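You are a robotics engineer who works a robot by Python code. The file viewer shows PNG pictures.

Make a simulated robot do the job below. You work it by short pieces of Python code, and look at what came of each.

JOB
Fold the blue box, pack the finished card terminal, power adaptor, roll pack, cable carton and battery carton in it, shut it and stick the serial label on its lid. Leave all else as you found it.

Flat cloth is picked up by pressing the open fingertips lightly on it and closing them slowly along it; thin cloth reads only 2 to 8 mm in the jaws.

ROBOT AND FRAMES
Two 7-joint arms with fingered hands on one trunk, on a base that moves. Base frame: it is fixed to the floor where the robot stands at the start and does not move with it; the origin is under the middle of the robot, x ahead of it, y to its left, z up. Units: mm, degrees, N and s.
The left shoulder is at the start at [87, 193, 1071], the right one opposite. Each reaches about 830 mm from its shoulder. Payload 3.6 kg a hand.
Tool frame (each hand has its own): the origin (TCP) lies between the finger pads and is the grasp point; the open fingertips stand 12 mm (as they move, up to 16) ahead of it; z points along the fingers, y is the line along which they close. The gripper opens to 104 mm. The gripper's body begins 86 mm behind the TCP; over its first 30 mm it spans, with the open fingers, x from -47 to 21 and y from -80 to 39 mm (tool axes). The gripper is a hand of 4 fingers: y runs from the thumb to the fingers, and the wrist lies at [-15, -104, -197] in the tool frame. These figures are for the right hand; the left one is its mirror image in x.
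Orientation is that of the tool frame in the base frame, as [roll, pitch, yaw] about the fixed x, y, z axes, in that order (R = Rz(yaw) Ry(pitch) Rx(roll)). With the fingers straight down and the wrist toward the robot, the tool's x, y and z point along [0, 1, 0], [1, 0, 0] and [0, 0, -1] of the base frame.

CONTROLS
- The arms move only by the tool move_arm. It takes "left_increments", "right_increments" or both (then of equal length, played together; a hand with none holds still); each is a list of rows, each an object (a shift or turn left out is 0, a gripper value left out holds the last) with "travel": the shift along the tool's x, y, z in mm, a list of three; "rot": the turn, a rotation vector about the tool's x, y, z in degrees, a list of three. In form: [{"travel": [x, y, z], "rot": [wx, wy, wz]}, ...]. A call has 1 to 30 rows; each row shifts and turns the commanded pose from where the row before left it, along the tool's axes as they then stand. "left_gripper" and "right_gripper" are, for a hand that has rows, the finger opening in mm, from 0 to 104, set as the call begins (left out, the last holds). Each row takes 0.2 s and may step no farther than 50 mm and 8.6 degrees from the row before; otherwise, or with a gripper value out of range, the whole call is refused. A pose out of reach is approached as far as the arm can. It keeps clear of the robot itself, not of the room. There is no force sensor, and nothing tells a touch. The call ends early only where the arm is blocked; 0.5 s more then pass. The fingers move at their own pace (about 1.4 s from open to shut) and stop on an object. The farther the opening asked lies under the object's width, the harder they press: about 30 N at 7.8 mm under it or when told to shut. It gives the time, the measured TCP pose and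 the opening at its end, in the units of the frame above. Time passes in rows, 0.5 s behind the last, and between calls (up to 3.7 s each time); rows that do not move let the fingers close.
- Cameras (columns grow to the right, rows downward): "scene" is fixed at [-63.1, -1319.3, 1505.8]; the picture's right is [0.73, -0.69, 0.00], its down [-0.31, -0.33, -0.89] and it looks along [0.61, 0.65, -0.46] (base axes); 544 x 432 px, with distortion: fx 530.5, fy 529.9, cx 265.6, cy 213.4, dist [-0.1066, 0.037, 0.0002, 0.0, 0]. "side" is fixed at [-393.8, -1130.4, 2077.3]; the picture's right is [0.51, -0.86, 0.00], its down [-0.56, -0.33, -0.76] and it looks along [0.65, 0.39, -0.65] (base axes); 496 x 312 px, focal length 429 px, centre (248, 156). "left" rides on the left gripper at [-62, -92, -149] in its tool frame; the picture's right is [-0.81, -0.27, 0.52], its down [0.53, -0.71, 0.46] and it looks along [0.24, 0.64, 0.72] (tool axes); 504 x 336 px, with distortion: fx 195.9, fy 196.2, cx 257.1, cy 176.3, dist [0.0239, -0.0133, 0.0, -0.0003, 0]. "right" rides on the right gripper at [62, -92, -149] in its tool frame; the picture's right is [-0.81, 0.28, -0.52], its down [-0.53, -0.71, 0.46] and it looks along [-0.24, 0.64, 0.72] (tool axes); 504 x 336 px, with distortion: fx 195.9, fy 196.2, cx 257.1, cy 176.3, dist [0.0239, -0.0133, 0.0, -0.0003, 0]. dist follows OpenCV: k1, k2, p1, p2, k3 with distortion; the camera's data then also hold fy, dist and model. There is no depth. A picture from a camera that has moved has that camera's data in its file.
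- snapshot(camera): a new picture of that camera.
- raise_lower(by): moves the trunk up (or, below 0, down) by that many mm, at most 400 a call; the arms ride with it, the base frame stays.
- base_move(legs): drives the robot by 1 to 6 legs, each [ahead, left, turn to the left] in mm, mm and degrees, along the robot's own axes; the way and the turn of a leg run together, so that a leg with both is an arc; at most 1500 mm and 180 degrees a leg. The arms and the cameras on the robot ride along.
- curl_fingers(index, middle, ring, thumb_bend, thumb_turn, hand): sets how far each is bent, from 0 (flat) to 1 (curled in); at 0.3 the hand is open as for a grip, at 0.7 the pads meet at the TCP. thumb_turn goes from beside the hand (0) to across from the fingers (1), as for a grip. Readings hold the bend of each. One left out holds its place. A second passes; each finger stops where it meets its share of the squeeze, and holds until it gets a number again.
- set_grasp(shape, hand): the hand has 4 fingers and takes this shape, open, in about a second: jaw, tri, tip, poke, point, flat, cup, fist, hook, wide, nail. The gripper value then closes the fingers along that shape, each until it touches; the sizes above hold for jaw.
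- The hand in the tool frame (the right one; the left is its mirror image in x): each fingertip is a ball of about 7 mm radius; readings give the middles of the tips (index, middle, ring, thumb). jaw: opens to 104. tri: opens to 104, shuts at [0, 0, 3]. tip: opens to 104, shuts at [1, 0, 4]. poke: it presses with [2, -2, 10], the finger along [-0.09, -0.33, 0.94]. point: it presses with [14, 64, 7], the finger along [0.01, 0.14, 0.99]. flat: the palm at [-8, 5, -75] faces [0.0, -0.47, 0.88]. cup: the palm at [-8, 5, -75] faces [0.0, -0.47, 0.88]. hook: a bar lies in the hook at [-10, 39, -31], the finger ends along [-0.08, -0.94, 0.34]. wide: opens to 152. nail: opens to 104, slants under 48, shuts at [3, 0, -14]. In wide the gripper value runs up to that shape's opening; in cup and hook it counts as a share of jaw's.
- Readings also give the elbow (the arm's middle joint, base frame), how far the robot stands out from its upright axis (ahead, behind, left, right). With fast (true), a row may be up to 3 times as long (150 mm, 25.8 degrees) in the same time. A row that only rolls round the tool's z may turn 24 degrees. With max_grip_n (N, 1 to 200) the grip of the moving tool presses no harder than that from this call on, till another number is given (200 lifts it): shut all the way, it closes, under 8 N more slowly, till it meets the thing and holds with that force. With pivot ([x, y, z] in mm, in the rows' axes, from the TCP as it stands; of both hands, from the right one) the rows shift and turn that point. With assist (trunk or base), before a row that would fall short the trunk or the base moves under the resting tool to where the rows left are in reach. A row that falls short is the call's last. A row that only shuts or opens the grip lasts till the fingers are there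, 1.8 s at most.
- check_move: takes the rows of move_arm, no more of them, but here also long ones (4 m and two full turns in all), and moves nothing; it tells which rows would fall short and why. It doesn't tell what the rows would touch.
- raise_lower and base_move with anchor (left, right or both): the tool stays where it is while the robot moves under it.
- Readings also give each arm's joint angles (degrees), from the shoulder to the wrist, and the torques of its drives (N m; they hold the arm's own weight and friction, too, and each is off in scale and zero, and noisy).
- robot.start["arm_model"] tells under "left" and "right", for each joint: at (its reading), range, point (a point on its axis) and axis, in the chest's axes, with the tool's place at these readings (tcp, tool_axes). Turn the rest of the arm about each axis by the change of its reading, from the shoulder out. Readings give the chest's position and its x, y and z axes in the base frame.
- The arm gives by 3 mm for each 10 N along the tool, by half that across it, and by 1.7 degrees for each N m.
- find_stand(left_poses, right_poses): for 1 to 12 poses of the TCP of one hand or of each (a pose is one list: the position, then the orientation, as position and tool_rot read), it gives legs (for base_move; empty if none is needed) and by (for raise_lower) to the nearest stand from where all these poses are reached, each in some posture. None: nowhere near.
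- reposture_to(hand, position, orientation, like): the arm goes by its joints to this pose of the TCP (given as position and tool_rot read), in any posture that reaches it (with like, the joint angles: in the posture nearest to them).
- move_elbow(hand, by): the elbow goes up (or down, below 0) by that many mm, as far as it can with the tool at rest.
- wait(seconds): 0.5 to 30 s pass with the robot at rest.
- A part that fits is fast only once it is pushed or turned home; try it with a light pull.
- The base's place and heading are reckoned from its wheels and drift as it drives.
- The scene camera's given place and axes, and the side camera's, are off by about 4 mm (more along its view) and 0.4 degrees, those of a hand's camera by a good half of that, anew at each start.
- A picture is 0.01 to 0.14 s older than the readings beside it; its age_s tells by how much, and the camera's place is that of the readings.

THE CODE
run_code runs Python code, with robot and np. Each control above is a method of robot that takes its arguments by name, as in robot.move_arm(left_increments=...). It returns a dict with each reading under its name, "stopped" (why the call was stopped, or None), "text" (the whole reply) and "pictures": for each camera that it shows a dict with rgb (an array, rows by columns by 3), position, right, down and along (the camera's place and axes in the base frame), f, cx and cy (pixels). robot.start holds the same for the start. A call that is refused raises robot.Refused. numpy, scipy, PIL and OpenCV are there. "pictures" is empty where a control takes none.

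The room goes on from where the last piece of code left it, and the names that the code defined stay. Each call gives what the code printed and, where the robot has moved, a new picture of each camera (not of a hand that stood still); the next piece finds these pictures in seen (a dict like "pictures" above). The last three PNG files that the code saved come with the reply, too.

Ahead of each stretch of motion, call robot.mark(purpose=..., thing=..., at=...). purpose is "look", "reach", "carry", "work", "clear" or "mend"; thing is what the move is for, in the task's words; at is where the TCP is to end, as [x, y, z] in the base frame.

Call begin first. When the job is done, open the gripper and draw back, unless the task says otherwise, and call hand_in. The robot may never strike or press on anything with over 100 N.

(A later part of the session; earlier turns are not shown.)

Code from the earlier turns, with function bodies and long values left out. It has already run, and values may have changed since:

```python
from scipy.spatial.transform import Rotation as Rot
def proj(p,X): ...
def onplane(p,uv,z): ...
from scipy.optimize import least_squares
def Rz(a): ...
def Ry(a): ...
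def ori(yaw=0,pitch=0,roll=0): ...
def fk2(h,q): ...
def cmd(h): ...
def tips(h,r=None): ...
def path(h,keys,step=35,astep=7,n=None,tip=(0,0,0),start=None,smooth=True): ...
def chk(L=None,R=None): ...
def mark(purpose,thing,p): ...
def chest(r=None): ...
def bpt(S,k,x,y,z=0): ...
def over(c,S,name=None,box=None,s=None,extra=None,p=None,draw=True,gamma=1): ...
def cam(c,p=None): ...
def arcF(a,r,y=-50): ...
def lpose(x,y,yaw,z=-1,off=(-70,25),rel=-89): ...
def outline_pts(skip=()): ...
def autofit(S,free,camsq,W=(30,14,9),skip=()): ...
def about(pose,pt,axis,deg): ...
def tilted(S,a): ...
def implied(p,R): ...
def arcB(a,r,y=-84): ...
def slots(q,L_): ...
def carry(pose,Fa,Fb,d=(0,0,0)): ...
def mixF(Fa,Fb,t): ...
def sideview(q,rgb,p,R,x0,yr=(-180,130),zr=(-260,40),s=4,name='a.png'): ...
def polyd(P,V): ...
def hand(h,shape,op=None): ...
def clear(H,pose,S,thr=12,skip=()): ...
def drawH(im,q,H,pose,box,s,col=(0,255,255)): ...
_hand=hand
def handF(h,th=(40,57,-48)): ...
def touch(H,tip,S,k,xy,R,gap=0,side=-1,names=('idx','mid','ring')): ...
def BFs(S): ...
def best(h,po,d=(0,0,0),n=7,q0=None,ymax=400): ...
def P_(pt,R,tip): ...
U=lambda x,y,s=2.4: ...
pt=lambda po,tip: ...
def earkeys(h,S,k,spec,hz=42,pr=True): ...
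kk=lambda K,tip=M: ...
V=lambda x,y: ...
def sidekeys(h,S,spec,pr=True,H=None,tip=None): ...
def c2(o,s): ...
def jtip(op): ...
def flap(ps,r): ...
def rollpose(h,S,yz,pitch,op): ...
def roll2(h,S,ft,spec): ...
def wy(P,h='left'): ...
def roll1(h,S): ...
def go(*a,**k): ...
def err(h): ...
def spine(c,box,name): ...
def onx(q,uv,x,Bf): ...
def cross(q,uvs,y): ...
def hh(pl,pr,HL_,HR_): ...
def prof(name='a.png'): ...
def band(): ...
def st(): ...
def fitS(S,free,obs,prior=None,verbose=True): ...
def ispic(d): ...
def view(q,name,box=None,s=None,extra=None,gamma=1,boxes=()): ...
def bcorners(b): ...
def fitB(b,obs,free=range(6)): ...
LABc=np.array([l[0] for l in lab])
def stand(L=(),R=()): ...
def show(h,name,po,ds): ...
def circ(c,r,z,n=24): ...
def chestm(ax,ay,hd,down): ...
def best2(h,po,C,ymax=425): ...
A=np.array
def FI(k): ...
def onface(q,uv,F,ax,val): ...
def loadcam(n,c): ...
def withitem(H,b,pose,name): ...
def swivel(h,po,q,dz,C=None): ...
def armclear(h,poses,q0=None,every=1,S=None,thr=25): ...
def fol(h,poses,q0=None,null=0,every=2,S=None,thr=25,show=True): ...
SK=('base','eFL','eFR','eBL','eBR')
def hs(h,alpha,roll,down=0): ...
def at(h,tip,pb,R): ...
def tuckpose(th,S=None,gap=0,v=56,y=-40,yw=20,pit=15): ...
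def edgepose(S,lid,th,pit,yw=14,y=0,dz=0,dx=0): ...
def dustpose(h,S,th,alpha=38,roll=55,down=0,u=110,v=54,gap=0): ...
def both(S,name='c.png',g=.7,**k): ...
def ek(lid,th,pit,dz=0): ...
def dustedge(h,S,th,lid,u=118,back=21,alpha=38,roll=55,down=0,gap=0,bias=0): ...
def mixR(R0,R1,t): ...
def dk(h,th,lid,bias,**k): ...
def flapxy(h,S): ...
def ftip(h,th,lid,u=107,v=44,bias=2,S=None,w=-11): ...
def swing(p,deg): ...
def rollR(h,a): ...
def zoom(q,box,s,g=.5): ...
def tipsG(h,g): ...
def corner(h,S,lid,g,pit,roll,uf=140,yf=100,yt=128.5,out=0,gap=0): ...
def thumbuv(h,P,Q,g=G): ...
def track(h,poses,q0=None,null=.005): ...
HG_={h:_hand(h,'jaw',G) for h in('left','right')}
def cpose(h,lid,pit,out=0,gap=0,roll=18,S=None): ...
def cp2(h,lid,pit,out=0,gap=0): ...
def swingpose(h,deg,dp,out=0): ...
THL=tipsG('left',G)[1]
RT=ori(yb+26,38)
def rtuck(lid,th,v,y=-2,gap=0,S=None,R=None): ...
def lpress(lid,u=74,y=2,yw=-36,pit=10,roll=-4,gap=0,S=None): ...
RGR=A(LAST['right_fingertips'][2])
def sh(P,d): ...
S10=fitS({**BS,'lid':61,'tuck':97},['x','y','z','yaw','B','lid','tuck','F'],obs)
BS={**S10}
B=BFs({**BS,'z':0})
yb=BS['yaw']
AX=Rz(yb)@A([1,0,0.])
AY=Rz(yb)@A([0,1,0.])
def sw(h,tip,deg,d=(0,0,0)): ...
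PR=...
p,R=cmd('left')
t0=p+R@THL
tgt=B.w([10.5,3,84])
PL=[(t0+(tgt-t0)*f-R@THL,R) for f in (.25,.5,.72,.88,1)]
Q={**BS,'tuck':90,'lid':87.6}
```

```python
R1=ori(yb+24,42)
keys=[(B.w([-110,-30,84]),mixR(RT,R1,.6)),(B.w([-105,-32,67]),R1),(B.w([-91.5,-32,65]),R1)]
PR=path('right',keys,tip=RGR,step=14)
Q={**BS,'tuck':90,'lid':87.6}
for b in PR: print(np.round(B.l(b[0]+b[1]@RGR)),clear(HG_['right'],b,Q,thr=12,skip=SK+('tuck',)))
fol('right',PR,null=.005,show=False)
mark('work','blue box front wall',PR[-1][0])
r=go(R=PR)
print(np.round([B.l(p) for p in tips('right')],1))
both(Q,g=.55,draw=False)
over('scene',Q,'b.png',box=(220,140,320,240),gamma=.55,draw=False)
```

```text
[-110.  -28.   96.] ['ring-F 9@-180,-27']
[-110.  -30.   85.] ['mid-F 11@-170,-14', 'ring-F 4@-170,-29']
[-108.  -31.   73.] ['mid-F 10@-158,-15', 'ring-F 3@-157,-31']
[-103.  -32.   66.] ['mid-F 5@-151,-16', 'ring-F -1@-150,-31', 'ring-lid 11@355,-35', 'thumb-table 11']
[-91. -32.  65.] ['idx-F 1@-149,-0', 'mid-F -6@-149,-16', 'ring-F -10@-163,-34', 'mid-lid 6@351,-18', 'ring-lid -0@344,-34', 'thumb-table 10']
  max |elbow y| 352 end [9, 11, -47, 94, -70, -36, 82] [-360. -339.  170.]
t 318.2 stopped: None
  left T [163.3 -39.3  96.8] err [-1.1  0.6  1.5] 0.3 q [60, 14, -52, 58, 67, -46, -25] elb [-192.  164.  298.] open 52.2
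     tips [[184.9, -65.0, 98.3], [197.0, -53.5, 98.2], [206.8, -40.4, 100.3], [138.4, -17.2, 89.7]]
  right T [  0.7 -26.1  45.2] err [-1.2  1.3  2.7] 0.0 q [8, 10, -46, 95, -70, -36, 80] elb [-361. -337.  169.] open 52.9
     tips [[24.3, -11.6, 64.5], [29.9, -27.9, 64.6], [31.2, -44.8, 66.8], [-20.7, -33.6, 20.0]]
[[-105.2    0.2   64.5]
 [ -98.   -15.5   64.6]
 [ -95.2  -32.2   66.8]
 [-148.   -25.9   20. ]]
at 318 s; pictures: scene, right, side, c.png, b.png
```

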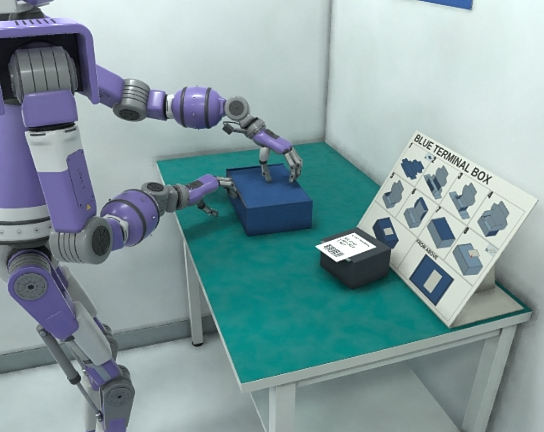

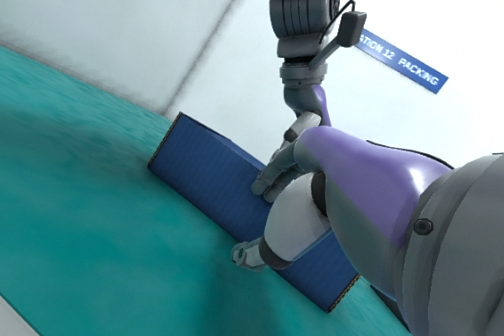

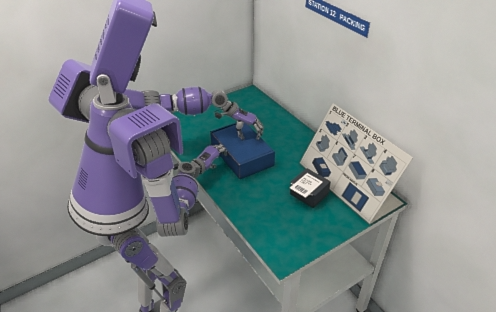

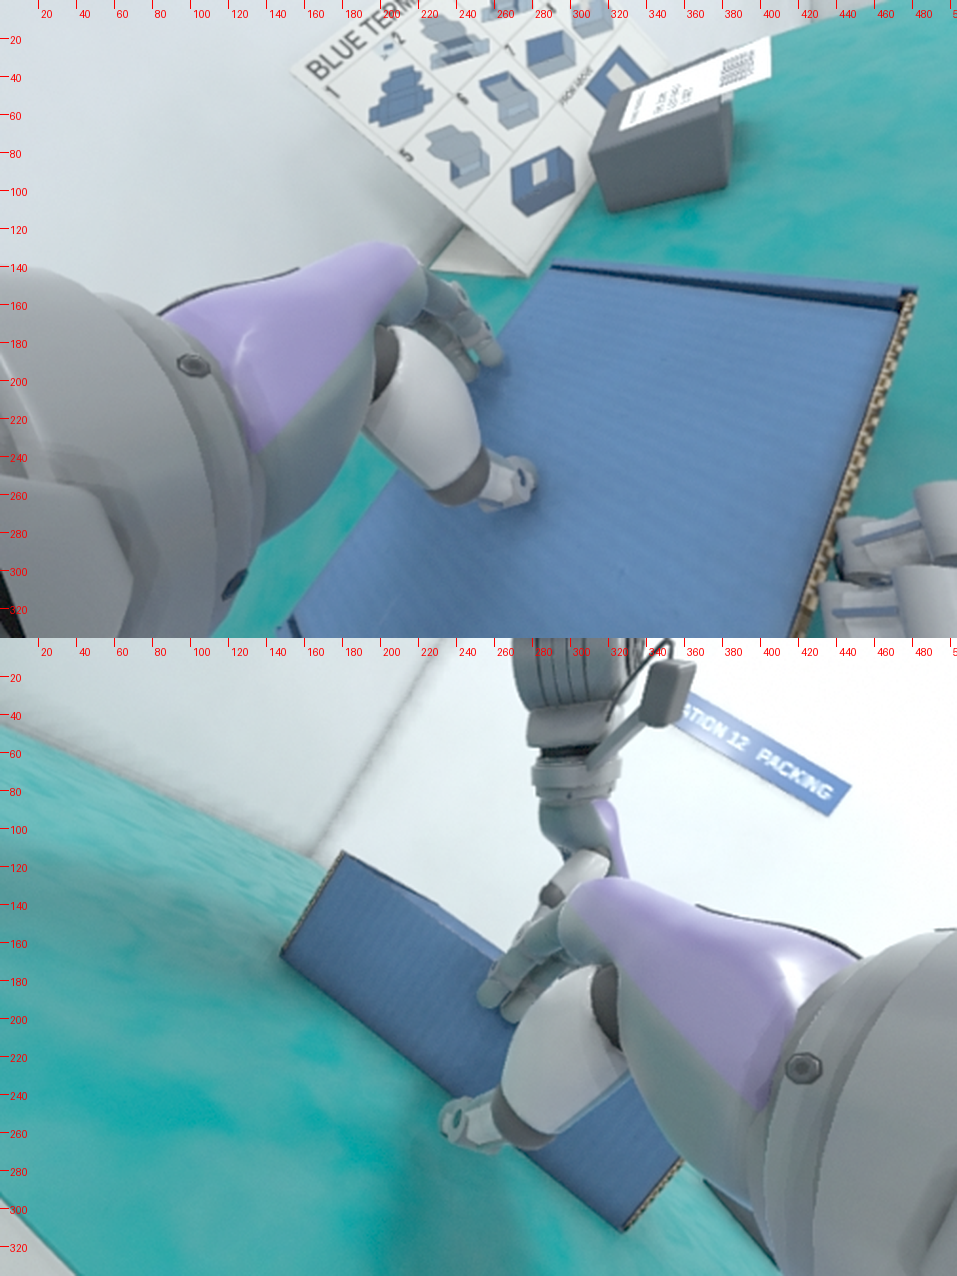

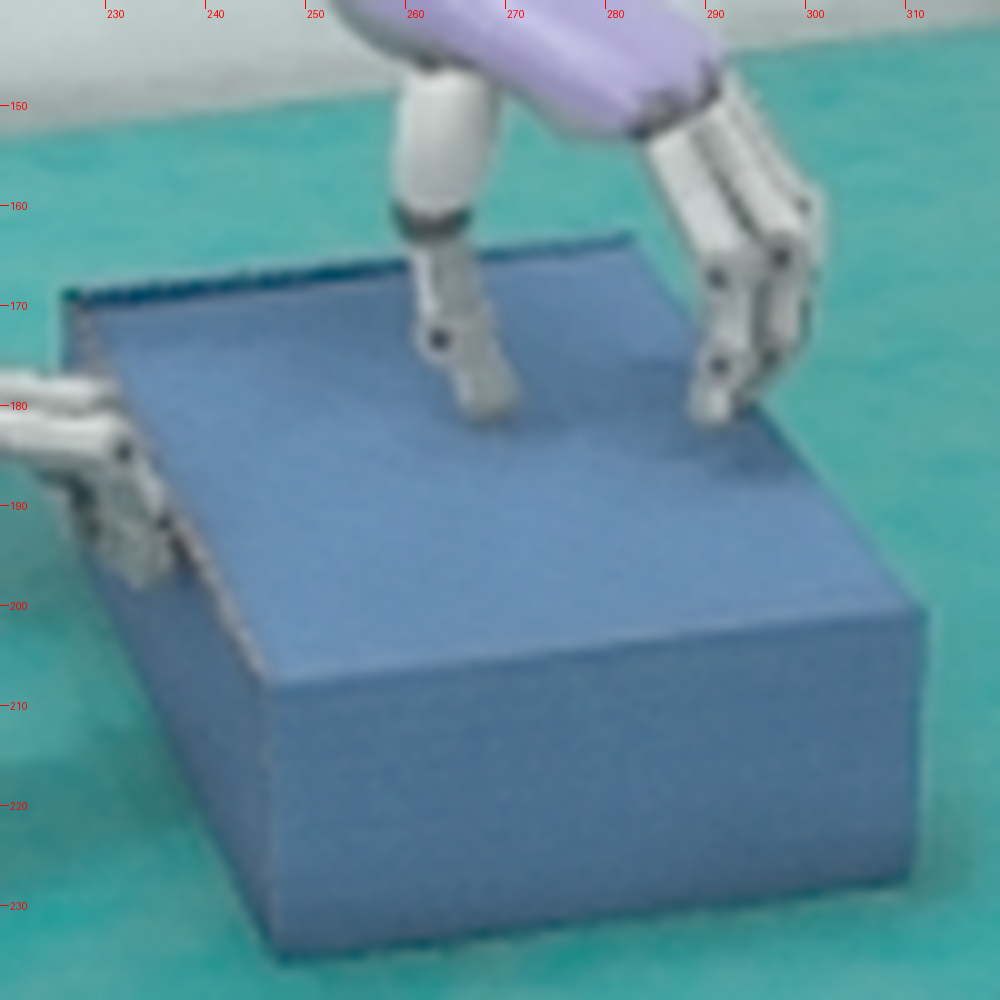

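```python
ql=cam('left'); qs=cam('scene'); qd=cam('side')
over('left',None,'a.png',box=(300,0,420,120),gamma=1)
over('scene',None,'b.png',box=(305,220,400,295),gamma=1)
over('side',None,'c.png',box=(280,160,340,215),gamma=1)
print(LABc if 'LABc' in globals() else None)
```

```text
[[ 117.1 -365.2   74.5]
 [ 134.1 -440.5   75.3]
 [ 244.7 -416.2   76.5]
 [ 229.8 -339.9   75.7]]
at 318 s; pictures: a.png, b.png, c.png
```

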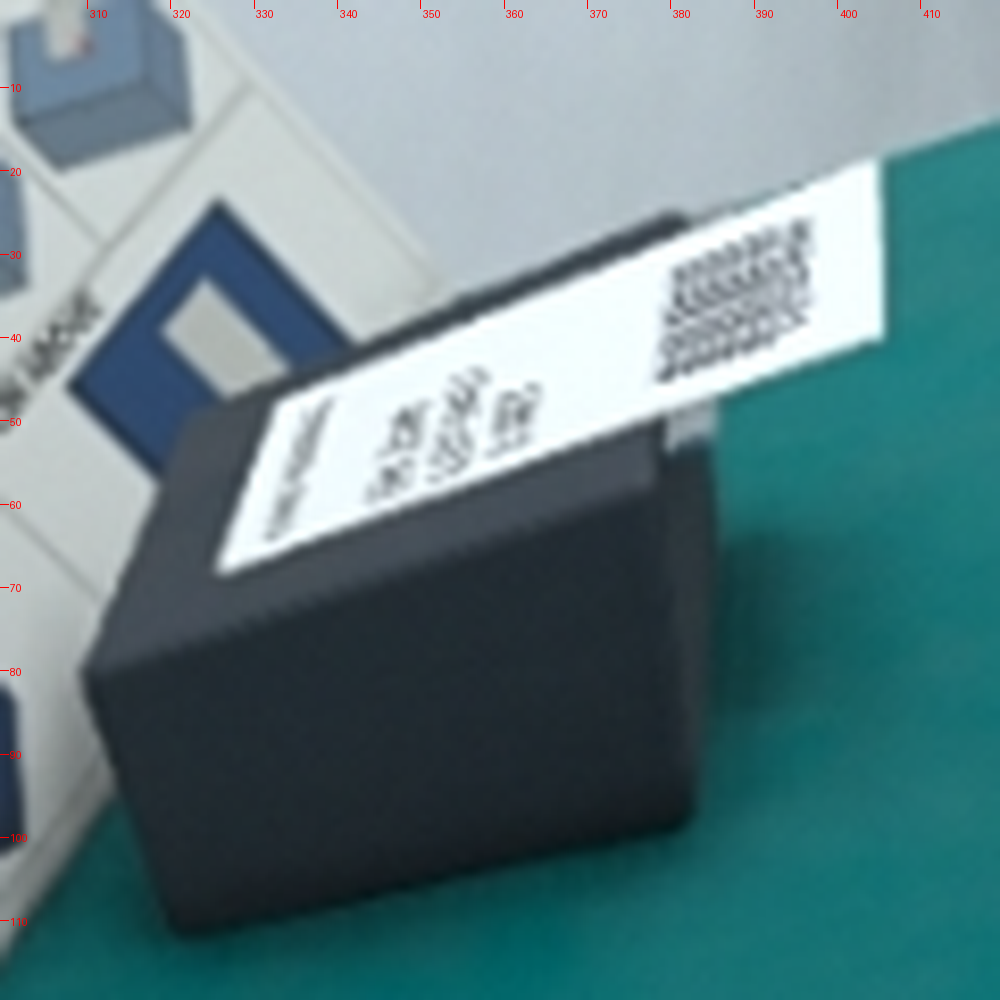

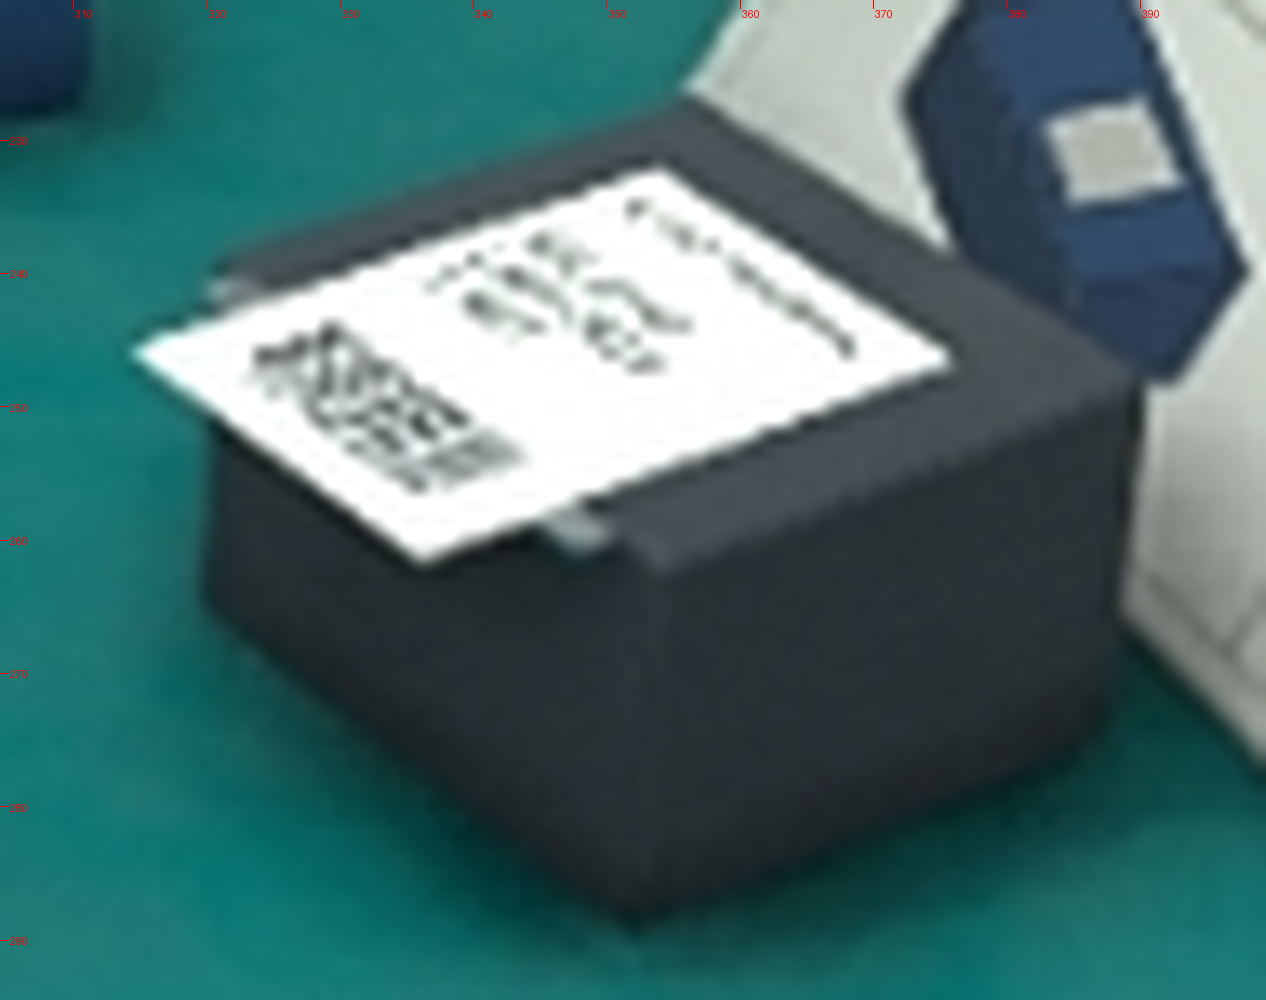

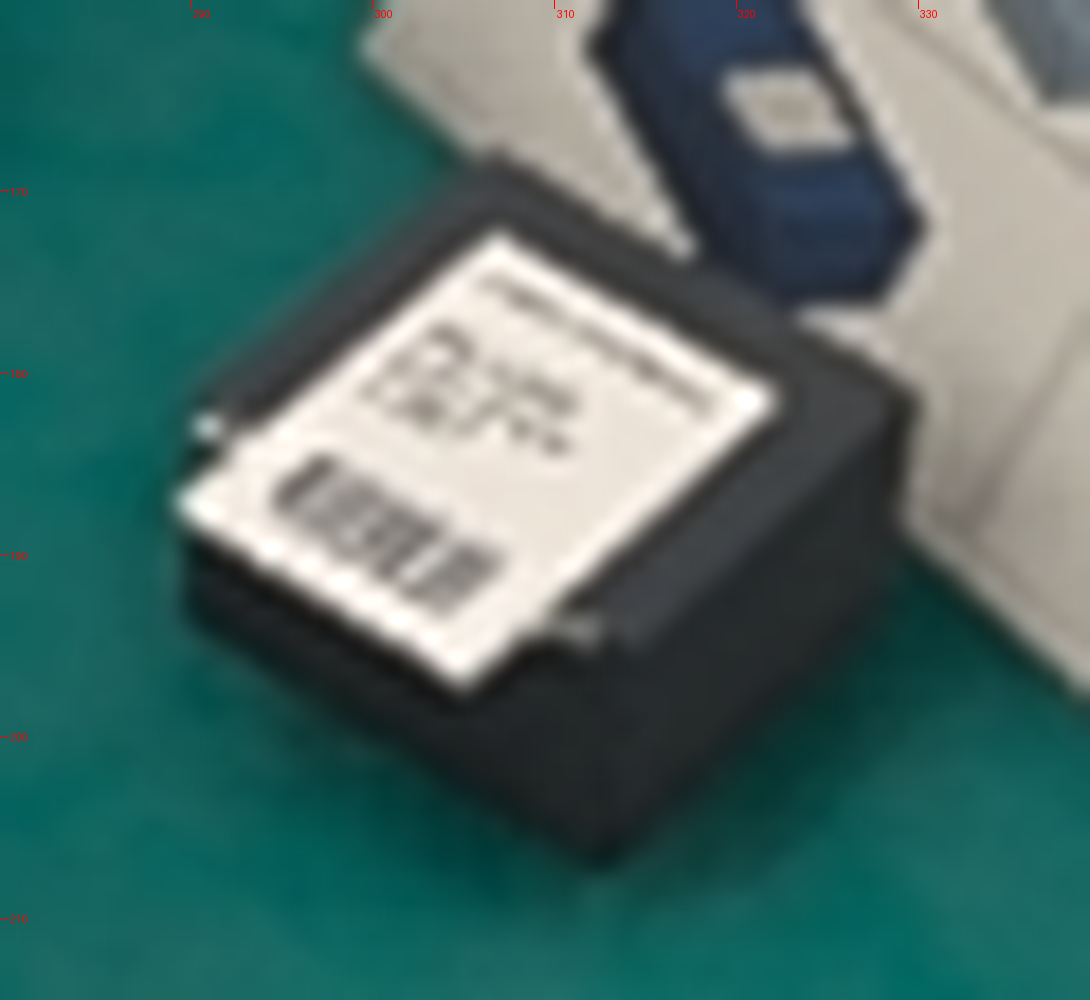

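```python
a_=c2((300,0),8.333); s3=c2((305,220),13.333); d3=c2((280,160),18.18)
def labcorn(v):
    x,y,z,yw,L,W=v; return (A([[0,W/2,0],[0,-W/2,0],[L,-W/2,0],[L,W/2,0]])@Rz(yw).T)+A([x,y,z])
OL=[(ql,0,a_(884,338)),(ql,1,a_(878,158)),(ql,2,a_(277,403)),(ql,3,a_(217,573)),(qs,0,s3(134,353)),(qs,1,s3(424,565)),(qs,2,s3(950,358)),(qs,3,s3(660,166)),(qd,0,d3(176,503)),(qd,1,d3(463,692)),(qd,2,d3(778,398)),(qd,3,d3(498,232))]
def fitL(v0,O,free=range(6)):
    free=list(free)
    def rs(w):
        v=np.array(v0,float); v[free]=w; C=labcorn(v); return np.concatenate([proj(q,C[i])[0]-uv for q,i,uv in O])
    s=least_squares(rs,np.array(v0,float)[free]); v=np.array(v0,float); v[free]=s.x; print(np.round(v,1),np.round(s.fun,1).tolist()); return v
LV=fitL([127,-405,75,12,115,75],OL)
for nm,q,uv,z in(('bar L',ql,a_(714,436),LV[2]-2),('bar R',qs,s3(578,550),LV[2]-3),('body L',ql,a_(657,482),LV[2]-1),('body R',qs,s3(665,568),LV[2]-1)):
    print(nm,np.round((onplane(q,uv,z).reshape(3)-LV[:3])@Rz(LV[3]),1))
PIN=A([0,0,3.5])
def hold(p,yaw,off,tilt):
    "pinch point p; label axis heading yaw, tipped down by tilt; hand turned by off in the label's plane"
    R=Rz(yaw)@Ry(tilt)@Rz(off)@ori(0,90); return (A(p)-R@PIN,R)
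pk=LV[:3]+Rz(LV[3])@A([12,0,0])
for off in(0,12,24):
  for tilt in (25,32):
    Pk=hold(pk,LV[3],off,tilt); Pre=(Pk[0]-Rz(LV[3])@A([60,0,0]),Pk[1]); Pl=hold(B.w([-45,-18,116]),yb,off,20)
    p1=path('right',[(A([-20,-150,75]),mixR(cmd('right')[1],Pk[1],.4)),Pre,Pk])
    q,m,e_,ym,q6=track('right',p1); wz=(Pk[0]+Pk[1]@A([-15,-104,-197]))
    p2=path('right',[(Pk[0]+A([-20,0,70]),Pk[1]),(Pl[0]+A([0,-100,40]),mixR(Pk[1],Pl[1],.7)),Pl],start=Pk)
    q2,m2,e2,ym2,q62=track('right',p2,q0=q); el=(fk2('right',q2)[2]@chest()[1].T+chest()[0])[3]
    print(off,tilt,'pick',np.round(q).astype(int).tolist(),round(m),round(e_,3),q6,'wrist',np.round(wz),'| place',np.round(q2).astype(int).tolist(),round(m2),round(e2,3),q62,np.round(el))
```

```text
[ 128.4 -399.3   72.7   12.4  114.4   76.6] [0.3, -0.1, 0.3, 0.2, 0.3, 0.2, 0.2, 0.3, 0.3, -0.3, 0.2, -0.5, 0.7, 0.2, 0.0, 0.3, 0.1, -0.1, 0.1, -1.0, -0.0, -0.2, -0.3, 0.1]
bar L [24.9 48.5 -2. ]
bar R [ 25.3 -45.9  -3. ]
body L [33.  60.6 -1. ]
body R [ 31.5 -59.9  -1. ]
0 25 pick [25, 48, -54, 64, -112, -55, 172] 0 0.011 (-55, -35) wrist [ -77. -460.   63.] | place [26, -1, -57, 66, -100, -72, 112] 7 0.0 (-72, -50) [-283. -262.  185.]
0 32 pick [18, 49, -41, 73, -115, -40, 170] 2 0.0 (-45, -35) wrist [ -77. -460.   91.] | place [22, -4, -48, 66, -109, -66, 113] 10 0.0 (-66, -34) [-305. -250.  181.]
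12 25 pick [55, 49, -112, 54, -90, -75, 172] 0 0.314 (-79, -32) wrist [ -62. -499.   60.] | place [48, 12, -97, 72, -68, -88, 123] 0 0.203 (-88, -71) [-186. -314.  235.]
12 32 pick [59, 55, -112, 63, -90, -66, 172] 0 0.271 (-69, -31) wrist [ -61. -499.   87.] | place [48, 12, -96, 72, -69, -88, 123] 0 0.176 (-88, -60) [-188. -314.  234.]
24 25 pick [58, 43, -126, 37, -90, -84, 172] 0 0.686 (-89, -29) wrist [ -39. -534.   53.] | place [54, 17, -106, 75, -68, -85, 136] 0 0.545 (-85, -76) [-166. -338.  255.]
24 32 pick [65, 48, -131, 49, -90, -77, 172] 0 0.649 (-82, -26) wrist [ -40. -534.   78.] | place [54, 17, -106, 75, -68, -85, 136] 0 0.545 (-85, -70) [-166. -338.  255.]
at 318 s; pictures: none, as the robot has not moved
```

```python
pc,Rch=chest()
def scan(h,P,q0,j=2,vals=range(-120,1,15)):
    out=[]
    for v in vals:
        def rs(w):
            q=np.r_[w[:j],v,w[j:]]; p,R=fk2(h,q)[:2]
            return np.r_[(Rch@p+pc-P[0]),200*Rot.from_matrix((Rch@R).T@P[1]).as_rotvec()]
        s=least_squares(rs,np.delete(np.array(q0,float),j)); q=np.r_[s.x[:j],v,s.x[j:]]
        if s.cost<1: out.append((np.round(q).astype(int).tolist(),np.round((fk2(h,q)[2]@Rch.T+pc)[3]).astype(int).tolist()))
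    return out
for off,tilt in((0,25),(-10,25),(-10,32)):
    Pk=hold(pk,LV[3],off,tilt); print('pick',off,tilt)
    for o in scan('right',Pk,[20,48,-45,68,-112,-45,170],vals=range(-75,1,15)): print('   ',o)
    Pl=hold(B.w([-45,-18,116]),yb,off,20); print(' place')
    for o in scan('right',Pl,[22,-4,-48,66,-109,-66,113],vals=range(-75,-14,15)): print('   ',o)
```

```text
pick 0 25
    ([35, 51, -75, 64, -99, -62, 170], [-251, -514, 288])
    ([28, 49, -60, 64, -108, -57, 172], [-270, -511, 273])
    ([21, 46, -45, 64, -120, -51, 175], [-289, -502, 256])
    ([15, 40, -30, 64, -134, -45, 181], [-307, -486, 237])
    ([12, 33, -15, 64, -154, -40, 190], [-323, -463, 217])
    ([10, 25, 0, 64, -179, -38, 205], [-332, -430, 198])
 place
    ([36, 4, -75, 66, -83, -83, 112], [-239, -277, 202])
    ([28, 0, -60, 66, -97, -74, 112], [-276, -266, 187])
    ([20, -5, -45, 66, -113, -64, 114], [-313, -244, 180])
    ([14, -13, -30, 66, -132, -55, 121], [-345, -213, 182])
    ([10, -22, -15, 66, -154, -49, 132], [-368, -176, 194])
pick -10 25
    ([35, 50, -75, 70, -87, -65, 153], [-252, -510, 283])
    ([27, 48, -60, 70, -96, -59, 154], [-273, -506, 267])
    ([19, 44, -45, 70, -106, -52, 155], [-295, -496, 249])
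    ([13, 38, -30, 70, -120, -45, 159], [-315, -479, 229])
    ([10, 31, -15, 70, -138, -38, 168], [-334, -451, 208])
    ([8, 21, 0, 70, -165, -33, 183], [-345, -413, 189])
 place
    ([37, -3, -75, 57, -80, -91, 107], [-237, -237, 209])
    ([30, -6, -60, 57, -96, -82, 107], [-270, -228, 197])
    ([24, -11, -45, 57, -112, -74, 109], [-301, -210, 192])
    ([18, -18, -30, 57, -129, -66, 114], [-328, -185, 195])
    ([15, -26, -15, 57, -149, -60, 122], [-348, -155, 206])
pick -10 32
    ([36, 55, -75, 77, -81, -58, 147], [-254, -527, 301])
    ([27, 53, -60, 77, -88, -52, 146], [-275, -524, 284])
    ([19, 49, -45, 77, -96, -45, 146], [-298, -515, 264])
    ([12, 43, -30, 77, -108, -37, 149], [-320, -497, 242])
    ([7, 34, -15, 77, -127, -28, 157], [-341, -468, 217])
    ([6, 23, 0, 77, -161, -21, 180], [-355, -425, 193])
 place
    ([37, -3, -75, 57, -80, -91, 107], [-237, -237, 209])
    ([30, -6, -60, 57, -96, -82, 107], [-270, -228, 197])
    ([24, -11, -45, 57, -112, -74, 109], [-301, -210, 192])
    ([18, -18, -30, 57, -129, -66, 114], [-328, -185, 195])
    ([15, -26, -15, 57, -149, -60, 122], [-348, -155, 206])
at 318 s; pictures: none, as the robot has not moved
```

```python
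BS={**BS,'tuck':90,'lid':88.5,'F':89.5}
OFFL=-6; TILT=26
LV0=LV.copy(); LV[1]-=3; LV[2]+=1.5
pk=LV[:3]+Rz(LV[3])@A([12,0,0]); Pk=hold(pk,LV[3],OFFL,TILT); Pre=(Pk[0]-Rz(LV[3])@A([38,0,0]),Pk[1])
R0=cmd('right')[1]; p0=cmd('right')[0]
PR=path('right',[(p0+A([-20,-8,8]),mixR(R0,Pk[1],.05)),(A([-28,-150,74]),mixR(R0,Pk[1],.35)),(A([10,-330,78]),mixR(R0,Pk[1],.8)),(Pre[0]+A([-28,0,0]),Pk[1]),Pre],step=42)
p,R=cmd('left'); t0=p+R@THL
PL=path('left',[(t0+A([2,0,22]),R),(B.w([42,12,150]),R)],tip=THL,step=14)
HR36=_hand('right','jaw',36)
for b in PR: print(np.round(b[0]),clear(HR36,b,BS,thr=20,skip=SK))
fol('right',PR,null=.005,every=3); fol('left',PL,null=.005,show=False)
Pl=hold(B.w([-45,-18,116]),yb,OFFL,20)
p2=path('right',[Pk,(Pk[0]+A([-20,0,70]),Pk[1]),(Pl[0]+A([0,-100,40]),mixR(Pk[1],Pl[1],.7)),Pl],start=Pre,step=48)
chk(R=PR+p2)
```

```text
[-21. -44.  54.] ['ring-F 18@-156,-53', 'ring-tuck 20@343,-53']
[-25. -78.  64.] []
[ -28. -121.   71.] []
[ -28. -160.   74.] []
[ -25. -198.   76.] []
[ -18. -236.   77.] []
[  -9. -274.   78.] []
[   3. -310.   78.] []
[  16. -344.   78.] []
[  37. -382.   77.] []
[  64. -407.   76.] []
[ 100. -408.   76.] []
    0 [-21. -44.  54.] [4, 13, -46, 100, -75, -37, 84] [-385. -355.  171.] [] 
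    3 [ -28. -160.   74.] [-4, 29, -40, 109, -87, -39, 102] [-409. -445.  202.] [] 
    6 [  -9. -274.   78.] [-7, 43, -36, 105, -99, -45, 128] [-400. -509.  245.] [] 
    9 [  37. -382.   77.] [-2, 51, -35, 90, -107, -52, 151] [-370. -536.  271.] [] 
    11 [ 100. -408.   76.] [10, 48, -38, 76, -112, -51, 161] [-328. -518.  258.] ['arm-table 23'] 
  max |elbow y| 536 end [10, 48, -38, 76, -112, -51, 161] [-328. -518.  258.]
  max |elbow y| 173 end [69, 13, -51, 54, 69, -52, -25] [-166.  160.  336.]
check: every row is in reach
at 318 s; pictures: scene, side
```

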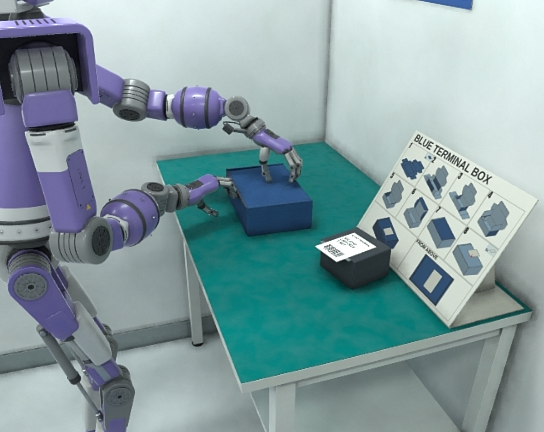

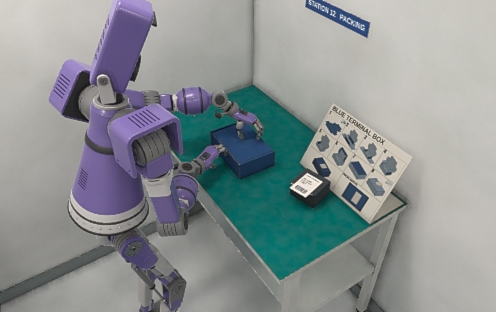

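```python
mark('reach','serial label',PR[-1][0])
r=go(L=[cmd('left')]+PL,R=PR,rg=36)
def labx(v,z=0): C=labcorn(v); return [(C[i-1],C[i]) for i in range(4)]
over('right',None,'a.png',gamma=.7,extra=labx(LV))
over('left',BS,'c.png',gamma=.6,draw=False)
over('scene',BS,'b.png',box=(200,130,400,300),gamma=.6,draw=False)
```

```text
t 321.2 stopped: None
  left T [196.9 -35.7 160.9] err [ 0.3 -1.9 -0.4] 0.3 q [68, 12, -50, 53, 69, -52, -26] elb [-165.  156.  336.] open 52.7
     tips [[218.6, -61.4, 162.5], [230.6, -49.9, 162.3], [240.4, -36.9, 164.4], [171.3, -14.8, 152.5]]
  right T [  99.8 -404.6   77.9] err [-0.1  3.7  2.2] 0.2 q [9, 48, -37, 77, -111, -50, 160] elb [-331. -517.  257.] open 34.7
     tips [[113.8, -396.4, 98.1], [115.4, -412.3, 99.4], [114.3, -429.8, 101.9], [92.2, -406.9, 52.9]]
at 321 s; pictures: scene, right, left, side, a.png, c.png, b.png
```

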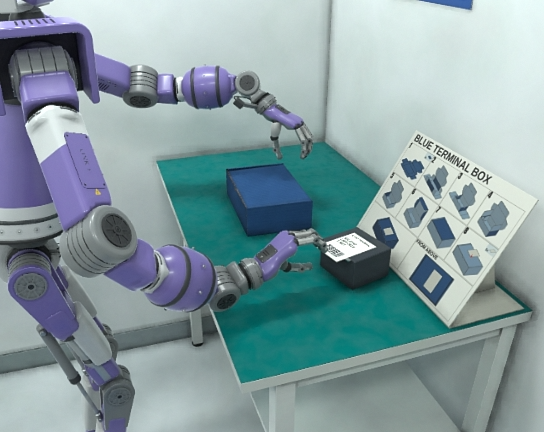

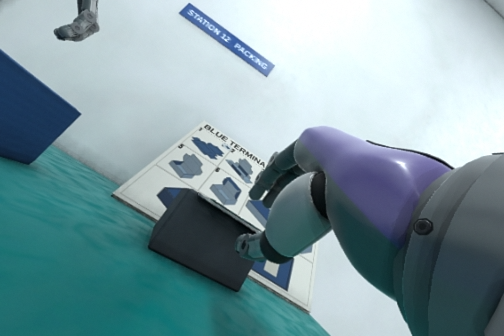

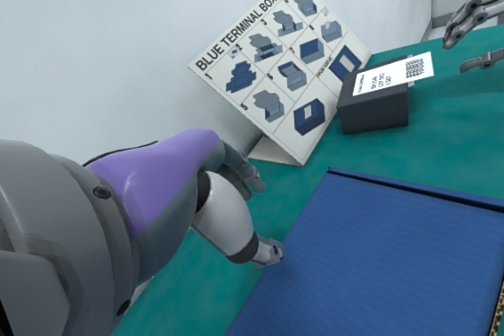

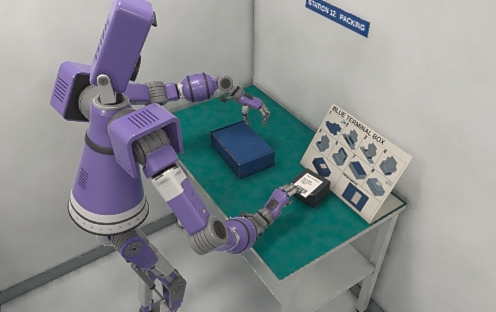

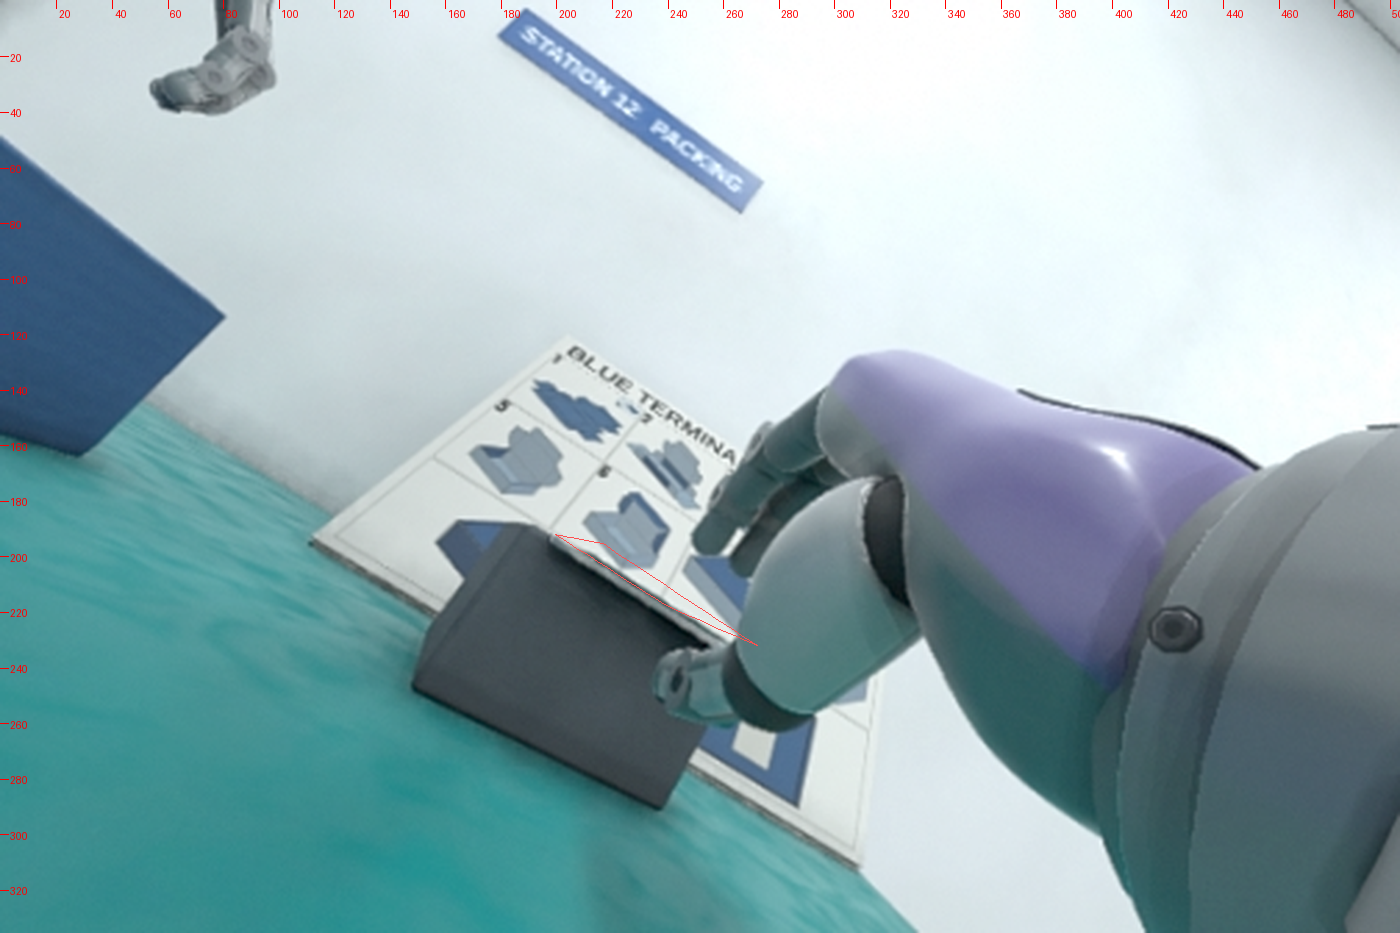

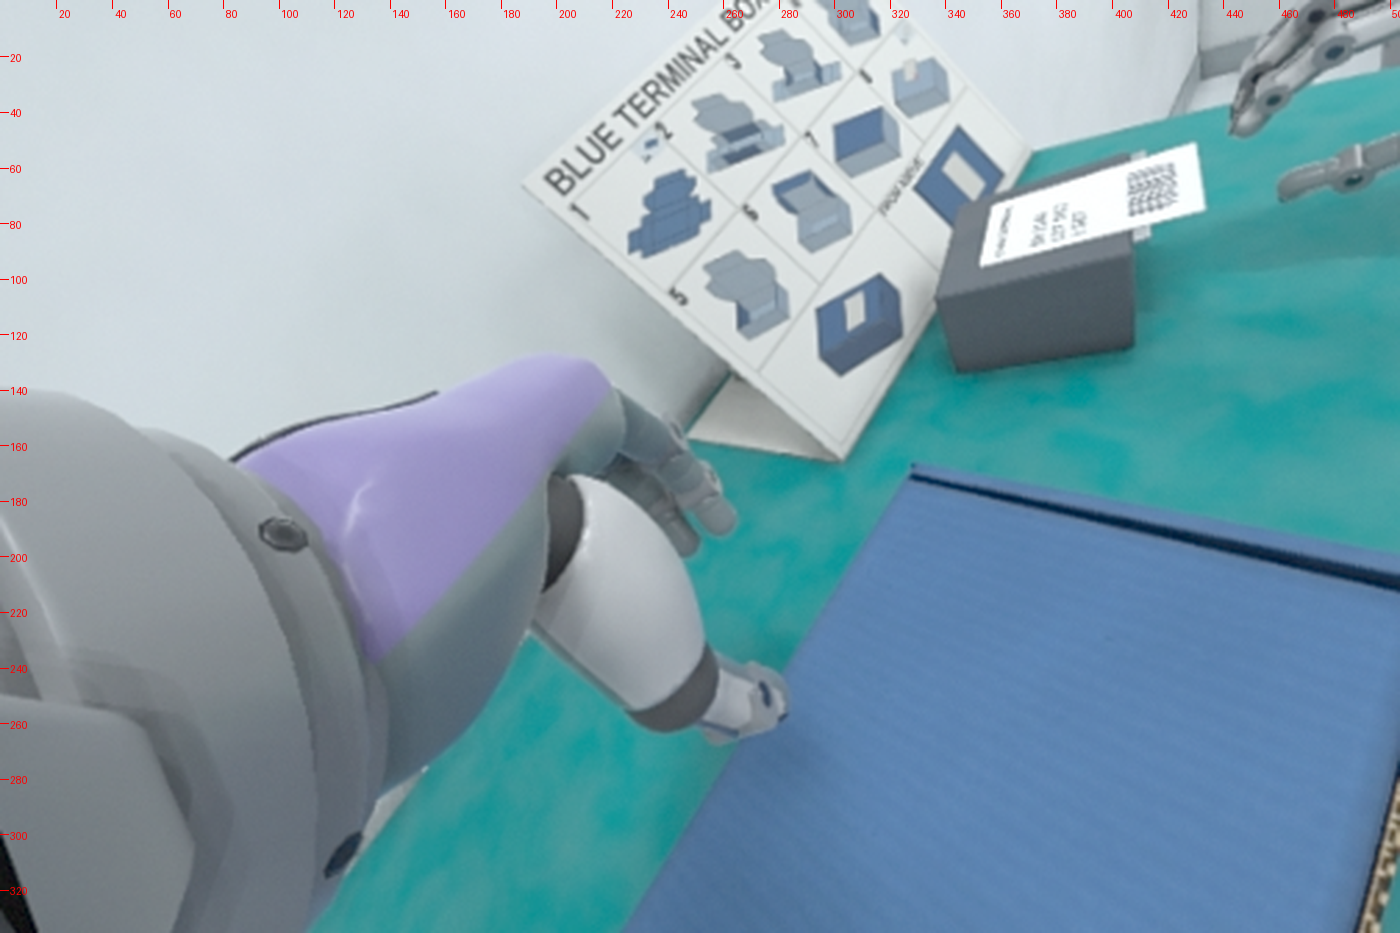

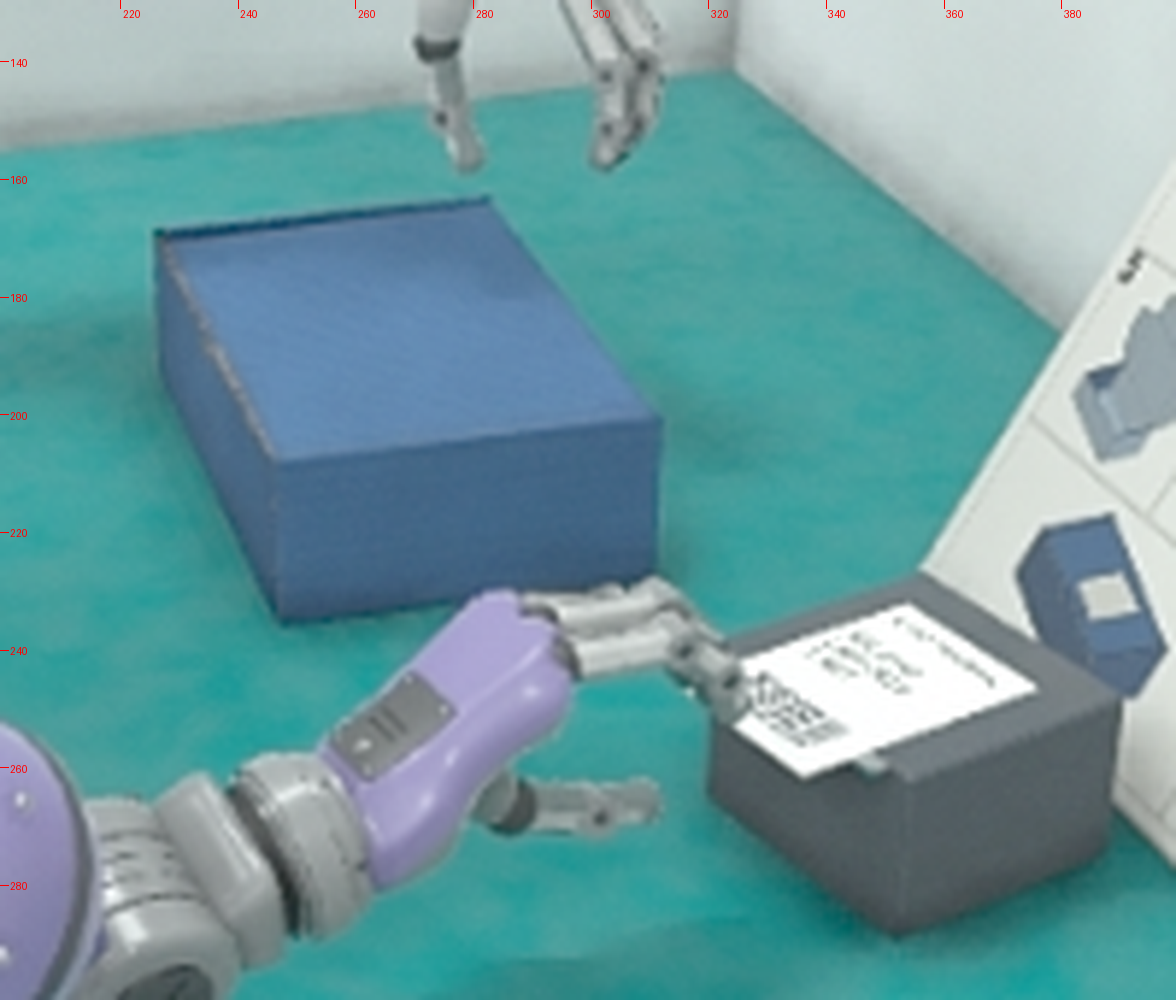

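```python
qr=cam('right'); ql=cam('left'); qs=cam('scene')
def cross(p,d=3): return [(p-A(v)*d,p+A(v)*d) for v in np.eye(3)]
X=sum([cross(p) for p in tips('right')],[])
over('right',None,'a.png',box=(140,160,300,300),gamma=.7,extra=labx(LV)+X)
over('left',None,'b.png',box=(340,10,504,130),gamma=.8,extra=labx(LV)+X)
over('scene',None,'c.png',box=(290,220,390,295),gamma=.8,extra=labx(LV)+X)
```

```text
at 321 s; pictures: a.png, b.png, c.png
```

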